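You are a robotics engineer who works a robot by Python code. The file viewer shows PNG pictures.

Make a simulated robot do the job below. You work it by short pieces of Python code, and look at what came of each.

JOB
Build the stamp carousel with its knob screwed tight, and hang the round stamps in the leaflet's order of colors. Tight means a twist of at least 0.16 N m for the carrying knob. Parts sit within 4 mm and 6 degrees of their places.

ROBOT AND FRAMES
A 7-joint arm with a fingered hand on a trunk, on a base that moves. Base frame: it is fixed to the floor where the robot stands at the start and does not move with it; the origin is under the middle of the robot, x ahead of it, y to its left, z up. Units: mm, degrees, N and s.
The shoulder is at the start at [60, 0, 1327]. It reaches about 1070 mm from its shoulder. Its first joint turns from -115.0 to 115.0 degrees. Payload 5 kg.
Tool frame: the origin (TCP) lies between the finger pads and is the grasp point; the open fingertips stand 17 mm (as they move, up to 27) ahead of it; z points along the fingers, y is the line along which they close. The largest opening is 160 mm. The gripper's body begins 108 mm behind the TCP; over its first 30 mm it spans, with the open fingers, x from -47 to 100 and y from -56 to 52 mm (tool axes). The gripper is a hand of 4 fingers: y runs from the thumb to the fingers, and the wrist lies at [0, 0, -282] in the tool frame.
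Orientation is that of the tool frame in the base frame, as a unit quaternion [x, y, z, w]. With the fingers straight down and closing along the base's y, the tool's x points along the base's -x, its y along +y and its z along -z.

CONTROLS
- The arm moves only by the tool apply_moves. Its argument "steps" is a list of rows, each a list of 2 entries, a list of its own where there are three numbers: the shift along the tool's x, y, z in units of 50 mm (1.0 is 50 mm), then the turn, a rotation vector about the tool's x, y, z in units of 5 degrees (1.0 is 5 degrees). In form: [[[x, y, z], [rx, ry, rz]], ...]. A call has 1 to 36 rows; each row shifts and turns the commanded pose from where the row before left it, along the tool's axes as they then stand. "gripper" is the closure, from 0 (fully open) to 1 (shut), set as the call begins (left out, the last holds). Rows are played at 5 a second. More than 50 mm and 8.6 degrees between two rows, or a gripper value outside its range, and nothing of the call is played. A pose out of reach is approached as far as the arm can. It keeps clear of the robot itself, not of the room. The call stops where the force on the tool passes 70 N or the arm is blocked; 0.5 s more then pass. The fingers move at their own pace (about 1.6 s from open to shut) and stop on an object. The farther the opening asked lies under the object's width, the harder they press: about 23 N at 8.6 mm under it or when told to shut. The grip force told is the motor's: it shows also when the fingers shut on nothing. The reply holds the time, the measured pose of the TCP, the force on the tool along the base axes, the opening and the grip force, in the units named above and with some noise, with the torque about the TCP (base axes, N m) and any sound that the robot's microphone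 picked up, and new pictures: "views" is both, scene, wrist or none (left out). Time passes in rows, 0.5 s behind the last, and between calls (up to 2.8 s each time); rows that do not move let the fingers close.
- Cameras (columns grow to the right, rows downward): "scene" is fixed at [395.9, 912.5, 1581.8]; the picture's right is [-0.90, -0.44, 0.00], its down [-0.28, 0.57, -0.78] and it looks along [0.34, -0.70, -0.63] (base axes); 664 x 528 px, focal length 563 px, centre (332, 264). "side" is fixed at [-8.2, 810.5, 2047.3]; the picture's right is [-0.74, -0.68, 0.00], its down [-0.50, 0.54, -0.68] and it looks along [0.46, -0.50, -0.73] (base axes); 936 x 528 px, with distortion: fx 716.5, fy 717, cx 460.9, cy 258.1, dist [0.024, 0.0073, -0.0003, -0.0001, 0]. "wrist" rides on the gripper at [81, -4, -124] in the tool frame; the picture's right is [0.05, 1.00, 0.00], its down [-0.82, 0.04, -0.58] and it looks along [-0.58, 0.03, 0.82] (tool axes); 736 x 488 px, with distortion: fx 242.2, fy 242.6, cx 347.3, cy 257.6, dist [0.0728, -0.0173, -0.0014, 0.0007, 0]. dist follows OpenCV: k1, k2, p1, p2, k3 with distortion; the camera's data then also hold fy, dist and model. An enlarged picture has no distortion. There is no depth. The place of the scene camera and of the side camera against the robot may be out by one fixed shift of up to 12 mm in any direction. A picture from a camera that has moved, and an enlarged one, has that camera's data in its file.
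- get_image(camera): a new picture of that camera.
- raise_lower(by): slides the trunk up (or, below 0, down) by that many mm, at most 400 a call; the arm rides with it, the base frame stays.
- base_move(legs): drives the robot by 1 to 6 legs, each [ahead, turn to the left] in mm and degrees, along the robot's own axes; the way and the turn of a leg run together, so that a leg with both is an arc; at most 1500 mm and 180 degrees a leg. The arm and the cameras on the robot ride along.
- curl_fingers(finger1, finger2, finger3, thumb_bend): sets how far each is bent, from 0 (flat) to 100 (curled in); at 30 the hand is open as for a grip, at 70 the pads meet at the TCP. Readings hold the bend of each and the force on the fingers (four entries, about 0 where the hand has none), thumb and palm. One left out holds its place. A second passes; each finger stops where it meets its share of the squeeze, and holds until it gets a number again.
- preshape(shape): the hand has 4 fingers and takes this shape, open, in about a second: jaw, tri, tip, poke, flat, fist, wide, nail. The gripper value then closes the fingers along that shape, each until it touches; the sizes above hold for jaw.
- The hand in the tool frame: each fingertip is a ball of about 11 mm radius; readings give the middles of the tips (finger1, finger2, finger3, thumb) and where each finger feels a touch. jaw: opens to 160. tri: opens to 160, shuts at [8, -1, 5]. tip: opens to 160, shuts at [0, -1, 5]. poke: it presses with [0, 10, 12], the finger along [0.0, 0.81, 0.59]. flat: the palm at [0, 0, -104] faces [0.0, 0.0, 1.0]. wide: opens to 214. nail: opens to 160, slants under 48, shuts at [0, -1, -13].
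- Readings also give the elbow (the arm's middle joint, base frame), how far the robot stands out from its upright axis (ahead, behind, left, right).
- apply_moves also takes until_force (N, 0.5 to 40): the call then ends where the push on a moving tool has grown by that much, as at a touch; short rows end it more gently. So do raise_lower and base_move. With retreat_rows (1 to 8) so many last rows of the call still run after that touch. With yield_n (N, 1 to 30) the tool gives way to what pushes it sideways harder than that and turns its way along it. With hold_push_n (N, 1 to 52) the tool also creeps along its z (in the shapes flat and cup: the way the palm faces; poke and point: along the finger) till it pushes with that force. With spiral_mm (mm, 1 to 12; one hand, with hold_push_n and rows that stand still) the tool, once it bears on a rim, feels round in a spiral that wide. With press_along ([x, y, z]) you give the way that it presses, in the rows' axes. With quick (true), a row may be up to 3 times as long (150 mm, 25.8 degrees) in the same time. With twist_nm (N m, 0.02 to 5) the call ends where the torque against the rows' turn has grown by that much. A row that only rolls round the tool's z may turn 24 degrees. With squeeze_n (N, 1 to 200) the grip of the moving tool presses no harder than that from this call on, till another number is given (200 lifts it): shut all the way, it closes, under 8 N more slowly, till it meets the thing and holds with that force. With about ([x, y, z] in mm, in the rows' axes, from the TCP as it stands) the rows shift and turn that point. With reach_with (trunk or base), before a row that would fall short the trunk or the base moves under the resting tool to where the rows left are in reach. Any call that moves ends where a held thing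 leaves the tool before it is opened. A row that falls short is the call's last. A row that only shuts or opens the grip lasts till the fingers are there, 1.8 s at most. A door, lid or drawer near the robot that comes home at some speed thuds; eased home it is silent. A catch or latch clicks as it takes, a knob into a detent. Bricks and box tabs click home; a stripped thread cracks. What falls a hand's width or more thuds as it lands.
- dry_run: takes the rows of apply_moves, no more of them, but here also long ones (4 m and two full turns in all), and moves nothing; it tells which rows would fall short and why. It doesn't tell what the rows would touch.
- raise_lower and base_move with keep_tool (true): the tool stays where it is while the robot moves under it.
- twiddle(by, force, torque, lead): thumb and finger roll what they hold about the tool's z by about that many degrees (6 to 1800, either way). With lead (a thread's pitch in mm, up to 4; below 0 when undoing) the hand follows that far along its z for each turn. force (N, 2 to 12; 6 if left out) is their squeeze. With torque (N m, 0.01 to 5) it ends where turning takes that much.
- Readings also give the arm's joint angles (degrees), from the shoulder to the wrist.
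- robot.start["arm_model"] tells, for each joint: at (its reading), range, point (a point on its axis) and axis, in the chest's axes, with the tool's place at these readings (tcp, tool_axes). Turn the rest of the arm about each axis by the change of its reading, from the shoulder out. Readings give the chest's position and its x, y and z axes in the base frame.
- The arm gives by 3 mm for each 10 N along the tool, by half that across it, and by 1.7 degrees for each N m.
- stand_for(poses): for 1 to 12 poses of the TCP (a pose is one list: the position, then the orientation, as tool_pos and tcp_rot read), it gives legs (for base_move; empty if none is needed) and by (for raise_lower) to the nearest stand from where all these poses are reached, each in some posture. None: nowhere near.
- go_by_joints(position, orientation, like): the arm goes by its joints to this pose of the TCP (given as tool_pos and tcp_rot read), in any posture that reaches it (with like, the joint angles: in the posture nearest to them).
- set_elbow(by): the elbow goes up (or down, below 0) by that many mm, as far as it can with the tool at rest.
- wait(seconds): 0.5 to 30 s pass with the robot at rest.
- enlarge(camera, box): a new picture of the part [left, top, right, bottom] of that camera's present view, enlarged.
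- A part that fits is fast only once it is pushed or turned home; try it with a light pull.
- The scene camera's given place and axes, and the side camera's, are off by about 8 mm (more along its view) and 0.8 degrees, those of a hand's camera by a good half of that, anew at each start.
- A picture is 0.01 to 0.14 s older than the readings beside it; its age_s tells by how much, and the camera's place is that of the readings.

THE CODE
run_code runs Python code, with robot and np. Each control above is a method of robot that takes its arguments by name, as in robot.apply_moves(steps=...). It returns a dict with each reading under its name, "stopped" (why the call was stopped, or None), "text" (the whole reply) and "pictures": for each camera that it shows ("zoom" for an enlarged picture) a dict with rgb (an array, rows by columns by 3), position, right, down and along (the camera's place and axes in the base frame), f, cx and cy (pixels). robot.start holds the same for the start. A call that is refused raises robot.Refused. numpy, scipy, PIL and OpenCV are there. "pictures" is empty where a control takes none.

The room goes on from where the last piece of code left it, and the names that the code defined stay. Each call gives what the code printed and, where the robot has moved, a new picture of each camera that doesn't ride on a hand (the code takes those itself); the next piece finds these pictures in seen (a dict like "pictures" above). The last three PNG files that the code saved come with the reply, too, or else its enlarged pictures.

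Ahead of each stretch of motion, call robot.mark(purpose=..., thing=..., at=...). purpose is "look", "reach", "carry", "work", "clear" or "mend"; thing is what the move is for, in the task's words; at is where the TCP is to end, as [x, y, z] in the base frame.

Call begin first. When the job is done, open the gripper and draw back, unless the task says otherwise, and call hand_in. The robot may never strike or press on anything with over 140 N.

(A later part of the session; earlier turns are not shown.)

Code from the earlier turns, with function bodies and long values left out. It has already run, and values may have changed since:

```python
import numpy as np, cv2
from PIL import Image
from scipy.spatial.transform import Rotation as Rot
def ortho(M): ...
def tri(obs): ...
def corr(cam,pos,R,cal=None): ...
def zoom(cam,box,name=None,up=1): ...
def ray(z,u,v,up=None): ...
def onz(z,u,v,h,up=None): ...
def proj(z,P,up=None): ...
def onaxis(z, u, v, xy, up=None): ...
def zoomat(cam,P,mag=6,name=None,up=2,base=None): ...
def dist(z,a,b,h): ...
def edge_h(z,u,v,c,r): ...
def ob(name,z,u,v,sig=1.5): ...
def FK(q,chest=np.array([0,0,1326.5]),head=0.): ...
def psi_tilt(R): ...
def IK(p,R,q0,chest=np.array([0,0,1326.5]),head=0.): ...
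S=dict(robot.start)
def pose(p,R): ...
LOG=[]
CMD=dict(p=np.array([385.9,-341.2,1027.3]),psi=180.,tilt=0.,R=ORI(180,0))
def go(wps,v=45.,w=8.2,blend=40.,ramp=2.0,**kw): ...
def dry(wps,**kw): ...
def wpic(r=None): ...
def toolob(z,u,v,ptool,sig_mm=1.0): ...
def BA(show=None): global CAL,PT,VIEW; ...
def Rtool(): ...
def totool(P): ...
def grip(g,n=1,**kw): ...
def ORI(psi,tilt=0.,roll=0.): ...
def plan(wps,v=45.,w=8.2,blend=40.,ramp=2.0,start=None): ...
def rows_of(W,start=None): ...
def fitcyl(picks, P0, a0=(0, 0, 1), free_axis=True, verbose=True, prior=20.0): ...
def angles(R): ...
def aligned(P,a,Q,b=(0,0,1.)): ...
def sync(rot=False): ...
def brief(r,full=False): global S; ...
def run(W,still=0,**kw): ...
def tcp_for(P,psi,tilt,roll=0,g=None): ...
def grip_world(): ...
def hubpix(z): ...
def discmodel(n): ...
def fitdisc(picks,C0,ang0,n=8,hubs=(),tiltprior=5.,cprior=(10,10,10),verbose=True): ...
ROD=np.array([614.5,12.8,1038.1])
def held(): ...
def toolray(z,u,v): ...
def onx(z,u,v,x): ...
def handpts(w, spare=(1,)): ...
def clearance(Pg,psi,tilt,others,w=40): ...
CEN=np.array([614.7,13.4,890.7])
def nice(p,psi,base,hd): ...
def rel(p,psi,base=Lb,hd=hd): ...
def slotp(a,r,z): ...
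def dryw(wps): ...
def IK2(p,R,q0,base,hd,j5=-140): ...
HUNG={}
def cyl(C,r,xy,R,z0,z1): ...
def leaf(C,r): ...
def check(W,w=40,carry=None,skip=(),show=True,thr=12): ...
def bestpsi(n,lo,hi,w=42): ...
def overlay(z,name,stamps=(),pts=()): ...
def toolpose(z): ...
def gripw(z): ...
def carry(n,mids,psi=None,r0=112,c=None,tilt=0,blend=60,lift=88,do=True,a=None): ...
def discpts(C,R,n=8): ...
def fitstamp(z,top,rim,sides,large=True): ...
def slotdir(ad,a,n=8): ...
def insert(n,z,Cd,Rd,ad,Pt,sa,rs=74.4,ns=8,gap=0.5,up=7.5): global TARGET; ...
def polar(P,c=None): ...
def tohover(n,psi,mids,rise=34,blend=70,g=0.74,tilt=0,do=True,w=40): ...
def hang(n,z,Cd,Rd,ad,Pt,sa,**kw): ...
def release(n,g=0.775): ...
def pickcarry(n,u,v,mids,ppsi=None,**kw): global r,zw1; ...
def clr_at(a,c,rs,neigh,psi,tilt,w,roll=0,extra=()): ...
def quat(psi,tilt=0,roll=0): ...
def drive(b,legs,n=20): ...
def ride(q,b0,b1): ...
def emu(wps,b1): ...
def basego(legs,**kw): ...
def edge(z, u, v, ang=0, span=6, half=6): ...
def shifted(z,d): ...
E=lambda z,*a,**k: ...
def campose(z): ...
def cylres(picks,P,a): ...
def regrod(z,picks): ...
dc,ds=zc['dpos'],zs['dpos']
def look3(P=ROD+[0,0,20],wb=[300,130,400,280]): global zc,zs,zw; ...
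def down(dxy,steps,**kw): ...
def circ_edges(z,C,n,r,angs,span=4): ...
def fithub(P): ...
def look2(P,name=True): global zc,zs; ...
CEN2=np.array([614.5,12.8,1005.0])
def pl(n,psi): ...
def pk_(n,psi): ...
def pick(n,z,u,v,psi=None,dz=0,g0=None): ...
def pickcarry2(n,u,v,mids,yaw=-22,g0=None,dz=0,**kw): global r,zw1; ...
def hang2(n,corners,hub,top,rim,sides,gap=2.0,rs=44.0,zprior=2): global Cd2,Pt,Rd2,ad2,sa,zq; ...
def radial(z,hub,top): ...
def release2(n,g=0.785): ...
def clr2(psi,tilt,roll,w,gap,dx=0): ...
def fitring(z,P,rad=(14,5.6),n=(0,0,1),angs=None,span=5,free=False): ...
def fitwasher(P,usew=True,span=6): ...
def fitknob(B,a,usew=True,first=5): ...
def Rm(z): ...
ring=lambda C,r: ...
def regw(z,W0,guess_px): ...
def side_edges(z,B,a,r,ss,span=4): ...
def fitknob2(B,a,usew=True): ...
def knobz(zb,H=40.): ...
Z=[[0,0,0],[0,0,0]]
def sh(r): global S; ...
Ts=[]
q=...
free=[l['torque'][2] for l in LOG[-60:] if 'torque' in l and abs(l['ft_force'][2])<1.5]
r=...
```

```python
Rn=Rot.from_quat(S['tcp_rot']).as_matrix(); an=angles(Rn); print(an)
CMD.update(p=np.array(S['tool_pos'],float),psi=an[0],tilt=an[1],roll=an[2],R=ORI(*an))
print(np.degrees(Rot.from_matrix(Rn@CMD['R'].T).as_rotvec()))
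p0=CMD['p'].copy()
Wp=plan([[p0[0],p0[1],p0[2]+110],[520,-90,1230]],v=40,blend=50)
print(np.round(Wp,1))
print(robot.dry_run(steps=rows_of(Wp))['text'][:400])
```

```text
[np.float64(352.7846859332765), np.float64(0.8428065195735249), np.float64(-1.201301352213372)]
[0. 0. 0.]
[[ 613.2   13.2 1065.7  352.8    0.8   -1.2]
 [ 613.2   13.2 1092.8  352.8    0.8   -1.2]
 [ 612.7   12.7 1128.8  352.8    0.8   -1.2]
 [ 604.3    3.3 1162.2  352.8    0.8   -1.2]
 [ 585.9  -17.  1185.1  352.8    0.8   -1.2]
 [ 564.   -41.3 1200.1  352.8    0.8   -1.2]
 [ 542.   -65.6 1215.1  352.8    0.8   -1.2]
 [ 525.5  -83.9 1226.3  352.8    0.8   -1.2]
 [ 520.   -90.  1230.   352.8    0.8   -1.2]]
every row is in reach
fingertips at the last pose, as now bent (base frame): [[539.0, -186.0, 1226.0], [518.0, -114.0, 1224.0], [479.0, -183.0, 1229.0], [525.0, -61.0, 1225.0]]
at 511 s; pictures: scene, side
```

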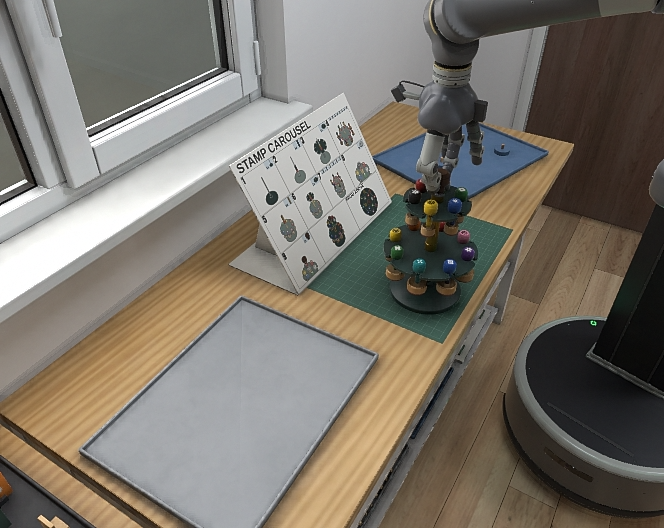

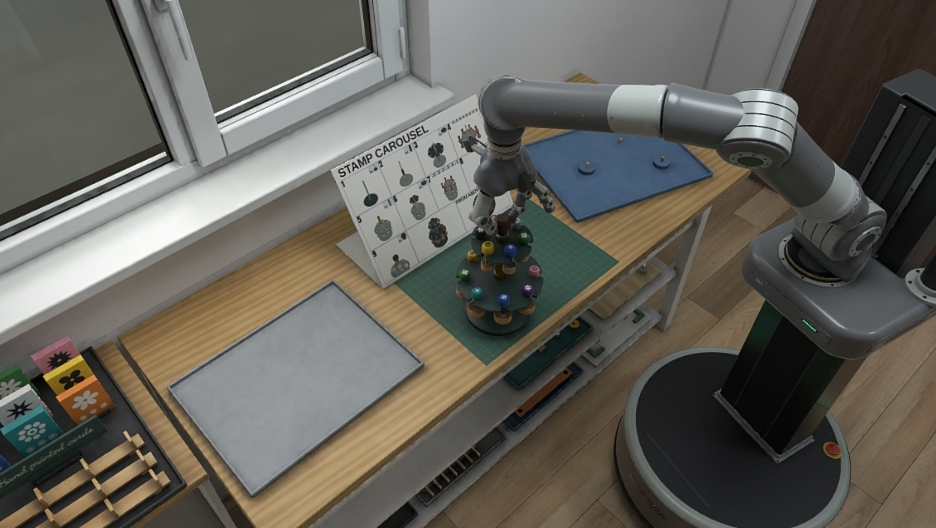

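```python
robot.mark(purpose='clear',thing='brown knob',at=[520.,-90.,1230.])
r=robot.apply_moves(steps=[Z],gripper=0.68,squeeze_n=200); sh(r)
assert r['gripper_width']>44
r=run(Wp,gripper=0.0)
Cc=np.array([ROD[0],ROD[1],950.])
zs=zoomat('side',Cc,3.5,'b.png',1.8); zc=zoomat('scene',Cc,3,'c.png',2.2); zs['dpos']=ds; zc['dpos']=dc
q=robot.get_image(camera='wrist'); Image.fromarray(q['pictures']['wrist']['rgb']).resize((1472,976),Image.LANCZOS).save('a.png')
```

```text
t 512.9 stop None pos [613.3, 13.3, 1056.7] psi -7.5 F [-0.1, 0.7, -0.4] T [0.03, 0.0, 0.0] w 49.3 ff [0.0, 0.0, 0.0, 0.0, 0.0, 0.1] {'mean force': [-0.05, -0.09, 0.16]}
t 515.2 stop - pos [521.8, -88.8, 1230.0] d [1.8 1.2 0. ] drot [ 0.23 -0.02 -0.34] F [-0.1, 0.8, 1.0] T [0.01, 0.02, 0.0] w 159.7 gf 0.0
   q [-8.5, 13.8, -56.1, 83.3, -133.7, -109.7, -21.3] chest [108.3, -428.0, 1108.3] ff [0.1, 0.1, 0.0, 0.0, 0.0, 0.1] tips [[29.5, 125.5, -15.2], [0.6, 91.7, 7.1], [-29.5, 119.9, -10.2], [-0.2, -93.0, 4.0]]
at 515 s; pictures: scene, side, b.png, c.png, a.png
```

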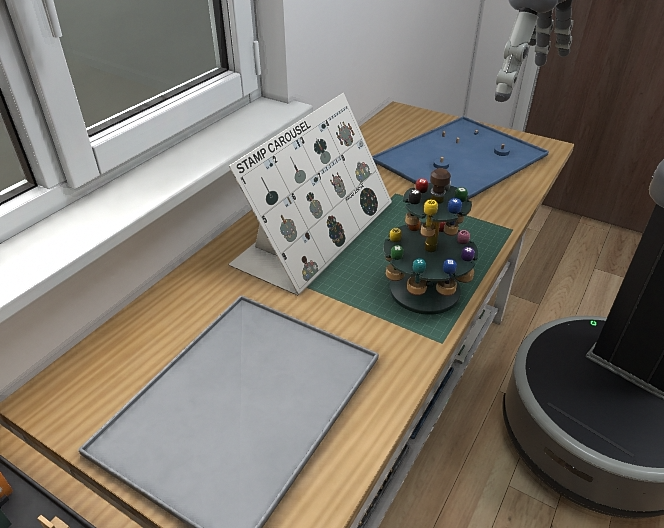

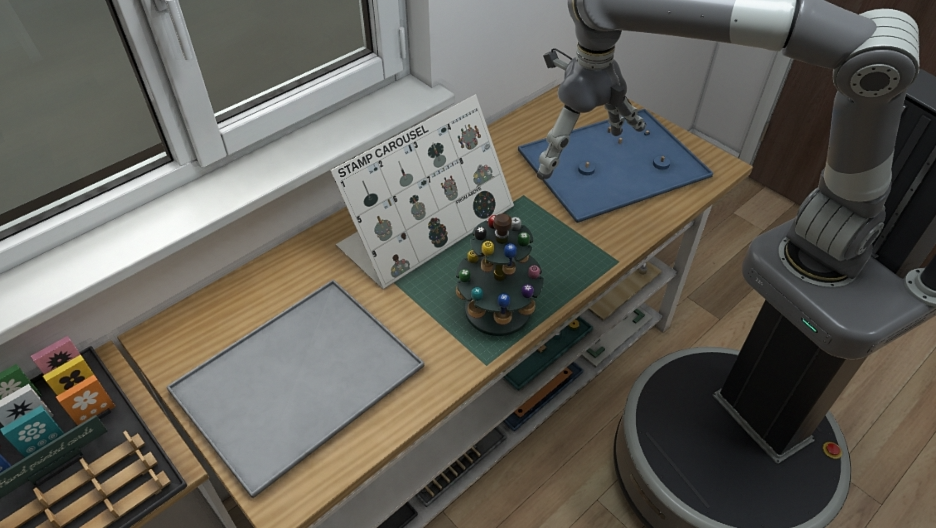

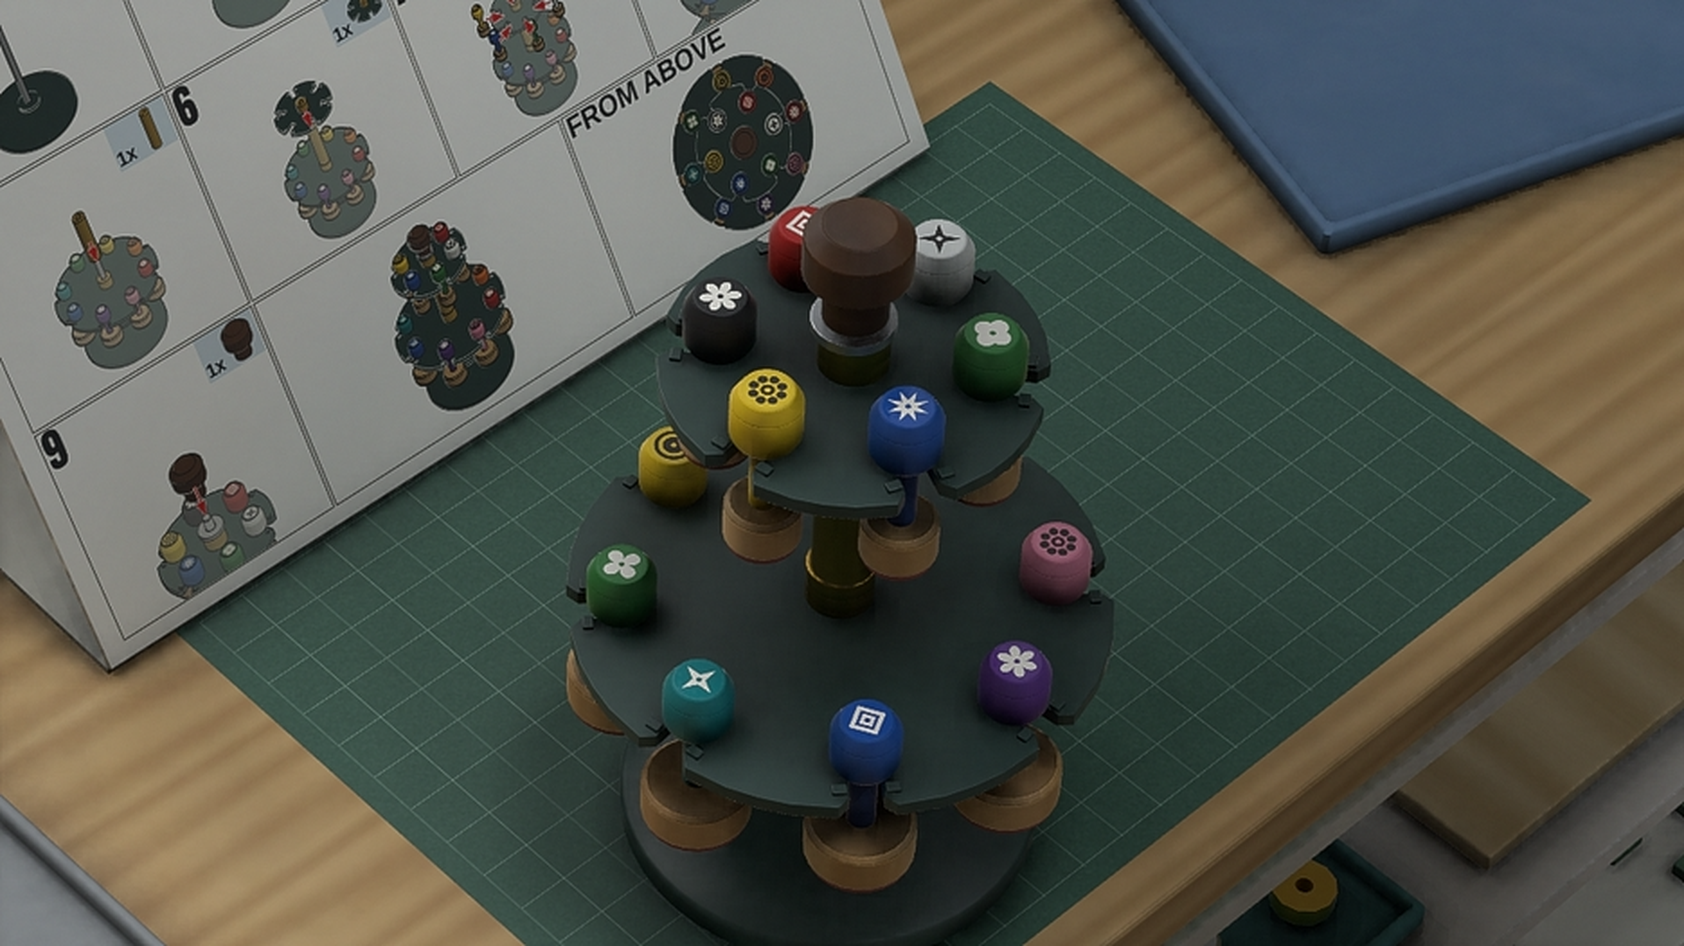

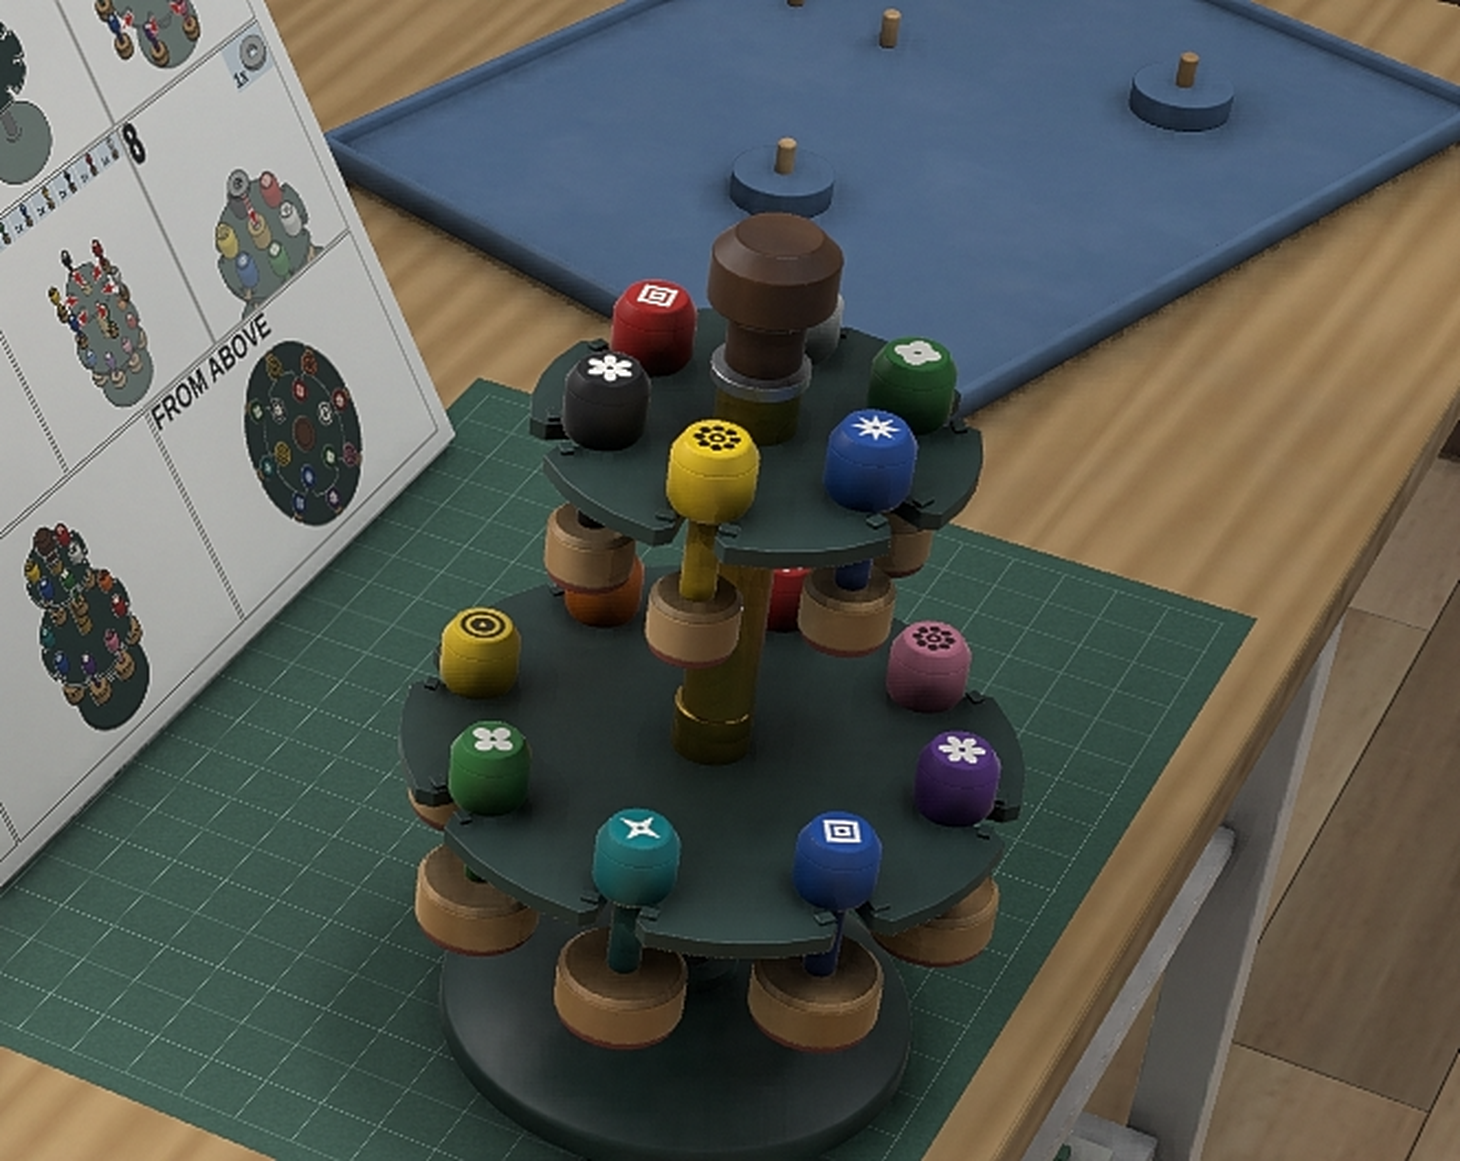

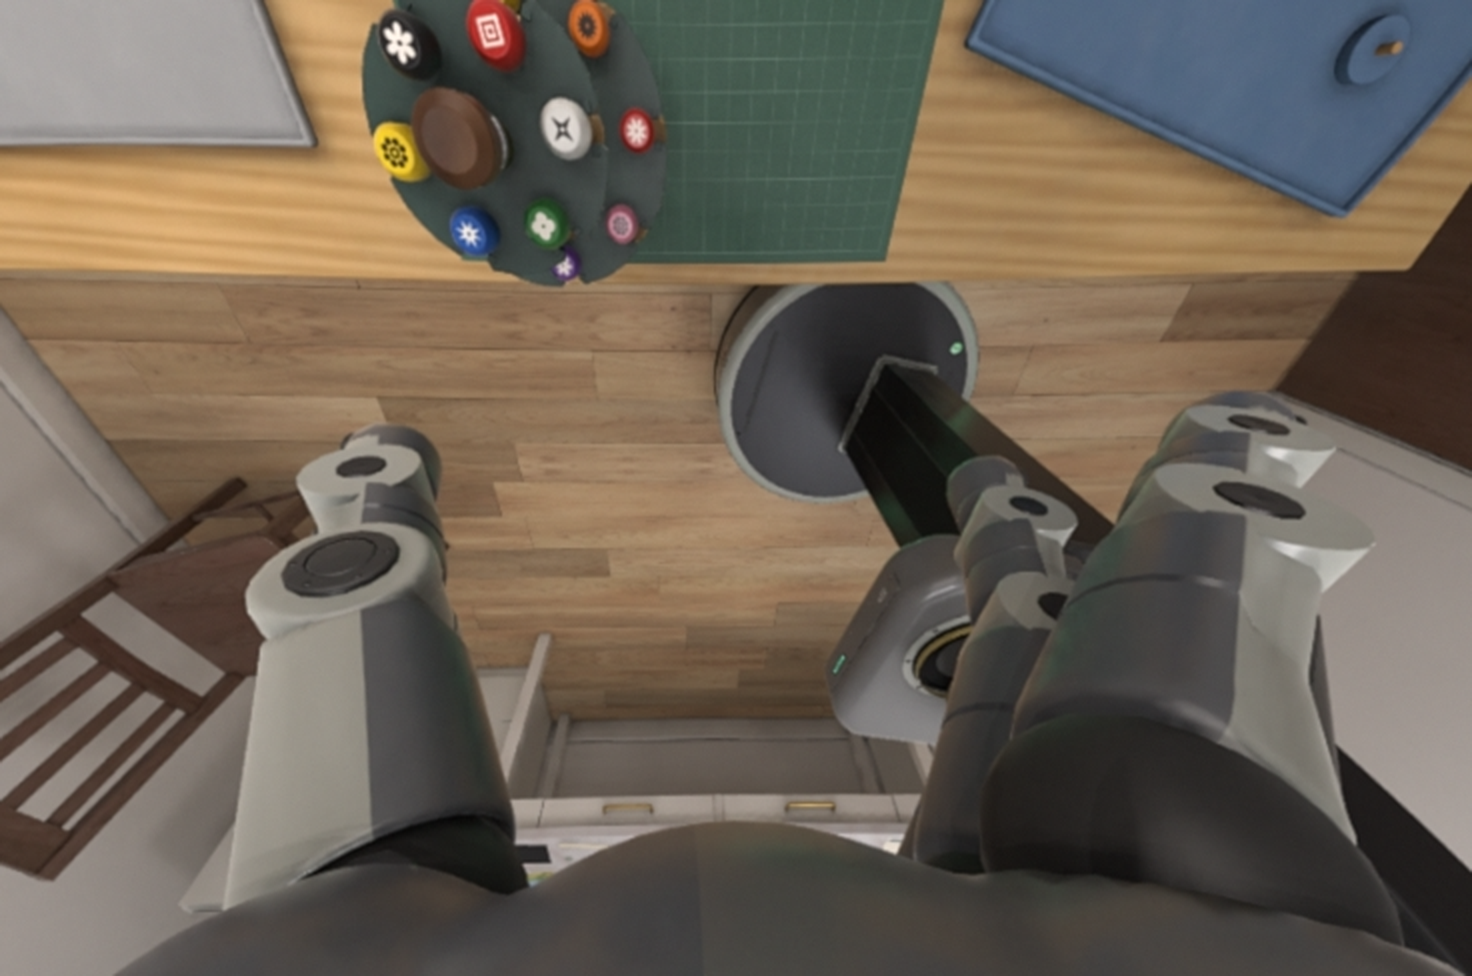

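```python
zs=zoomat('side',ROD+np.array([0,0,0]),6,'b.png',1.6); zc=zoomat('scene',ROD+np.array([0,0,0]),6,'c.png',1.8); zs['dpos']=ds; zc['dpos']=dc
xk=knobz(-12.8)
print(HUNG); print(CEN,CEN2)
zl=zoom('side',[455,180,515,230],'a.png',1.5)
```

```text
stem end, top (over ROD), radii [-12.47  27.52  10.75  11.95] rms 0.19057425776464085
{'pink': array([565.14, -40.28, 912.14]), 'purple': array([540.88,  11.75, 912.36]), 'blueL': array([560.61,  64.48, 912.23]), 'teal': array([612.56,  88.81, 912.37]), 'greenL': array([663.4 ,  69.34, 913.55]), 'yellowL': array([687.7 ,  18.9 , 913.65]), 'orange': array([669.67, -35.2 , 912.91]), 'redL': array([617.39, -57.72, 914.1 ]), 'greenS': array([ 577.27,  -10.65, 1027.  ]), 'blueS': array([ 575.58,   33.32, 1027.  ]), 'yellowS': array([ 612.81,   56.77, 1027.  ]), 'black': array([ 651.73,   36.25, 1027.  ]), 'redS': array([ 653.42,   -7.72, 1027.  ]), 'white': array([ 616.19,  -31.17, 1027.  ])}
[614.7  13.4 890.7] [ 614.5   12.8 1005. ]
at 515 s; pictures: b.png, c.png, a.png
```

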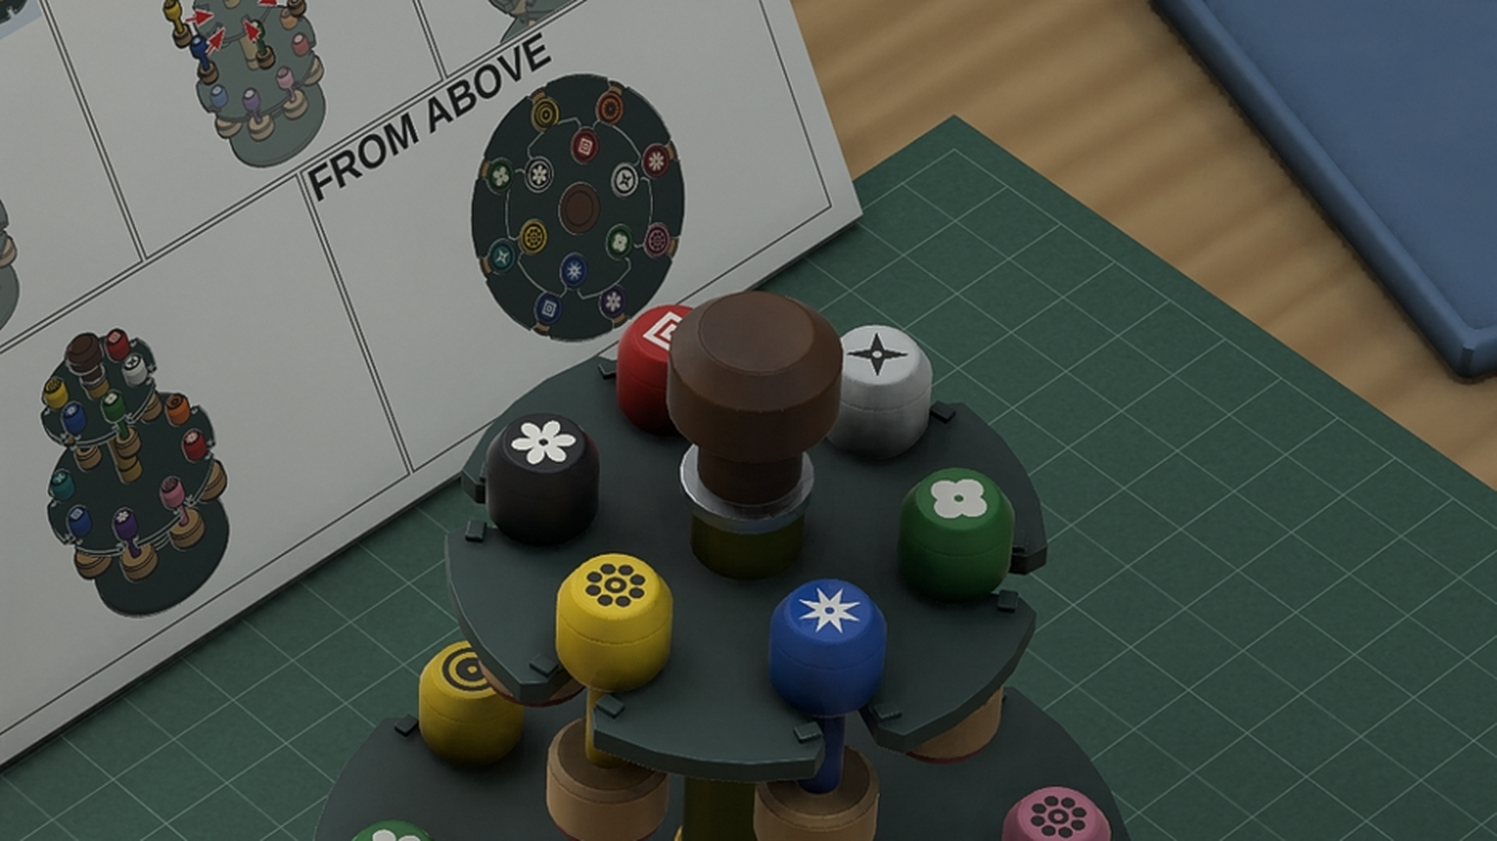

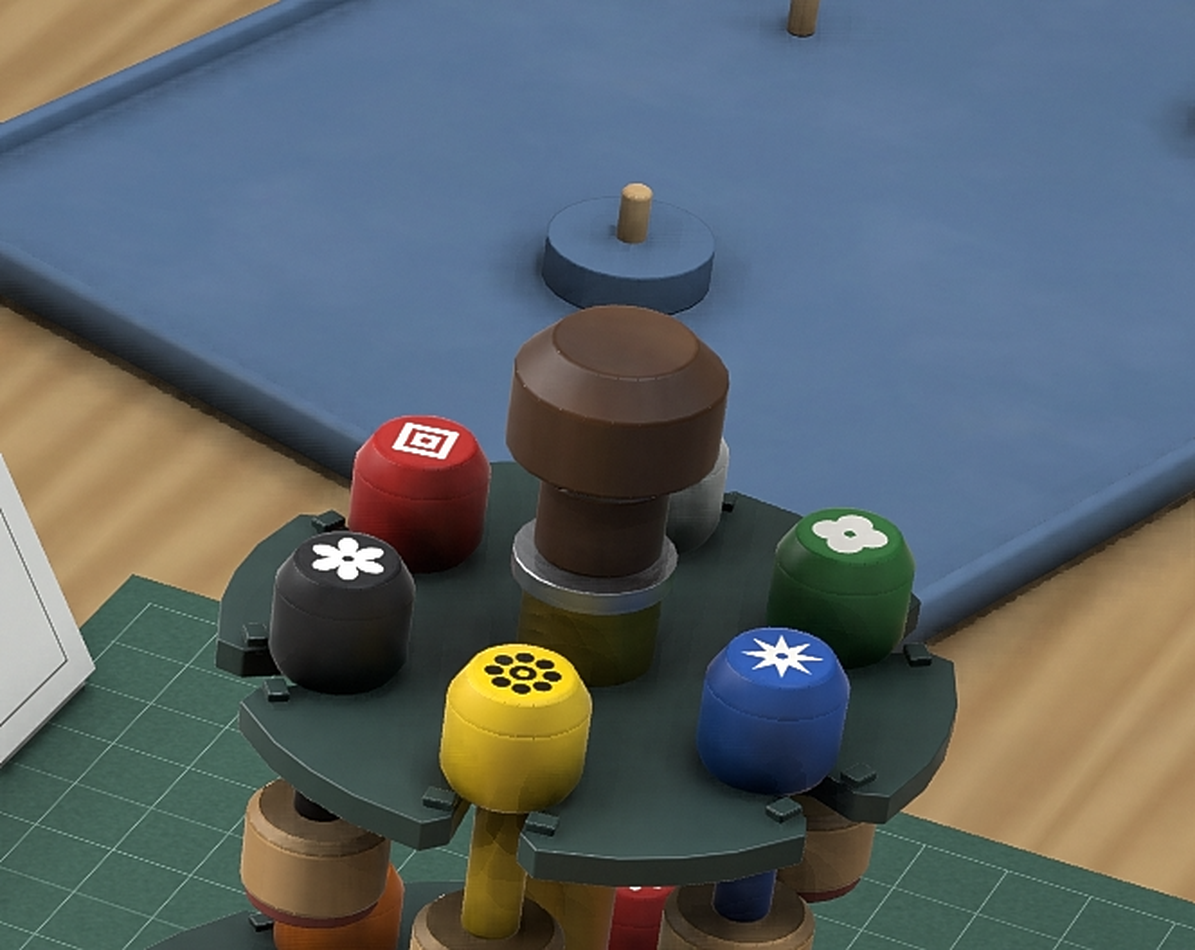

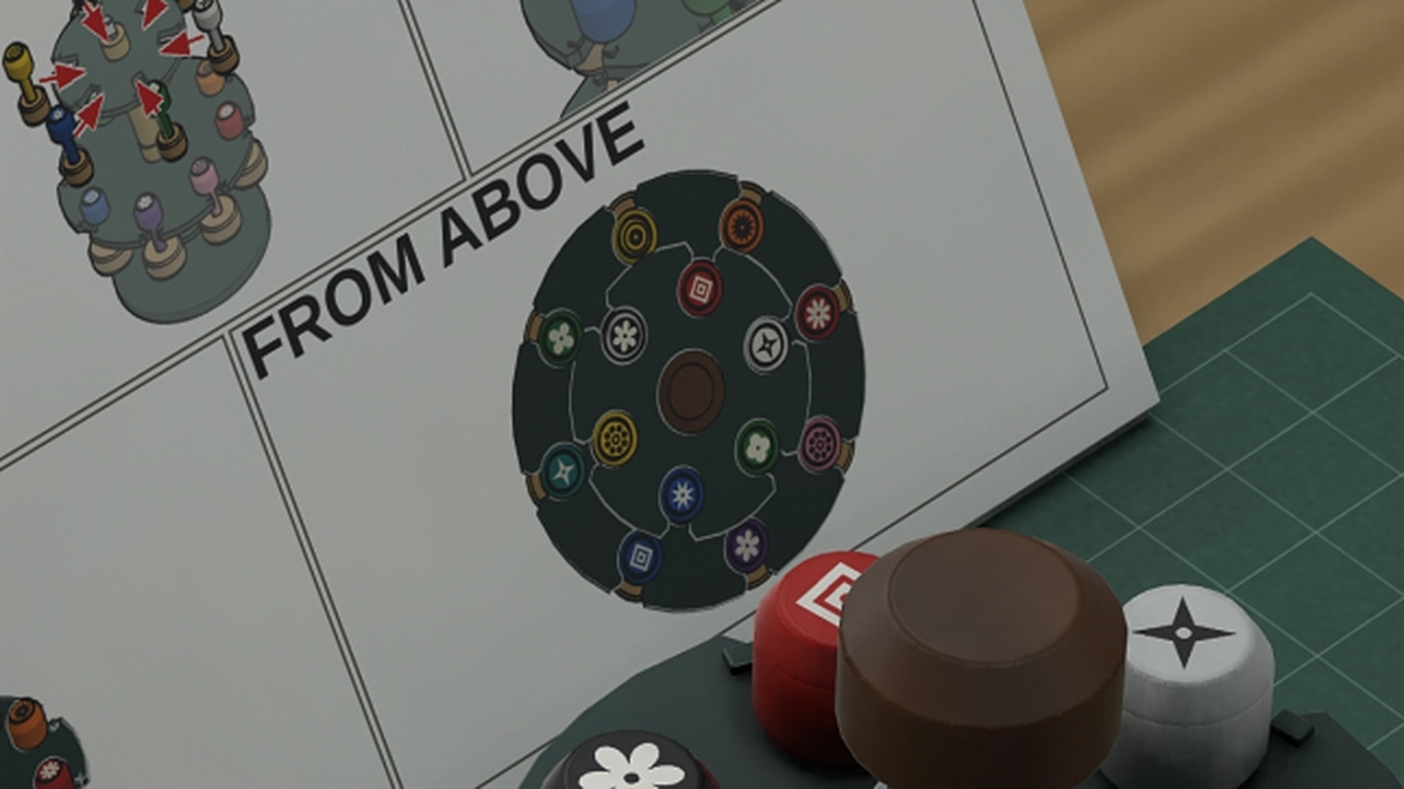

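Request:
hand_in()

```text
Handed in.
```

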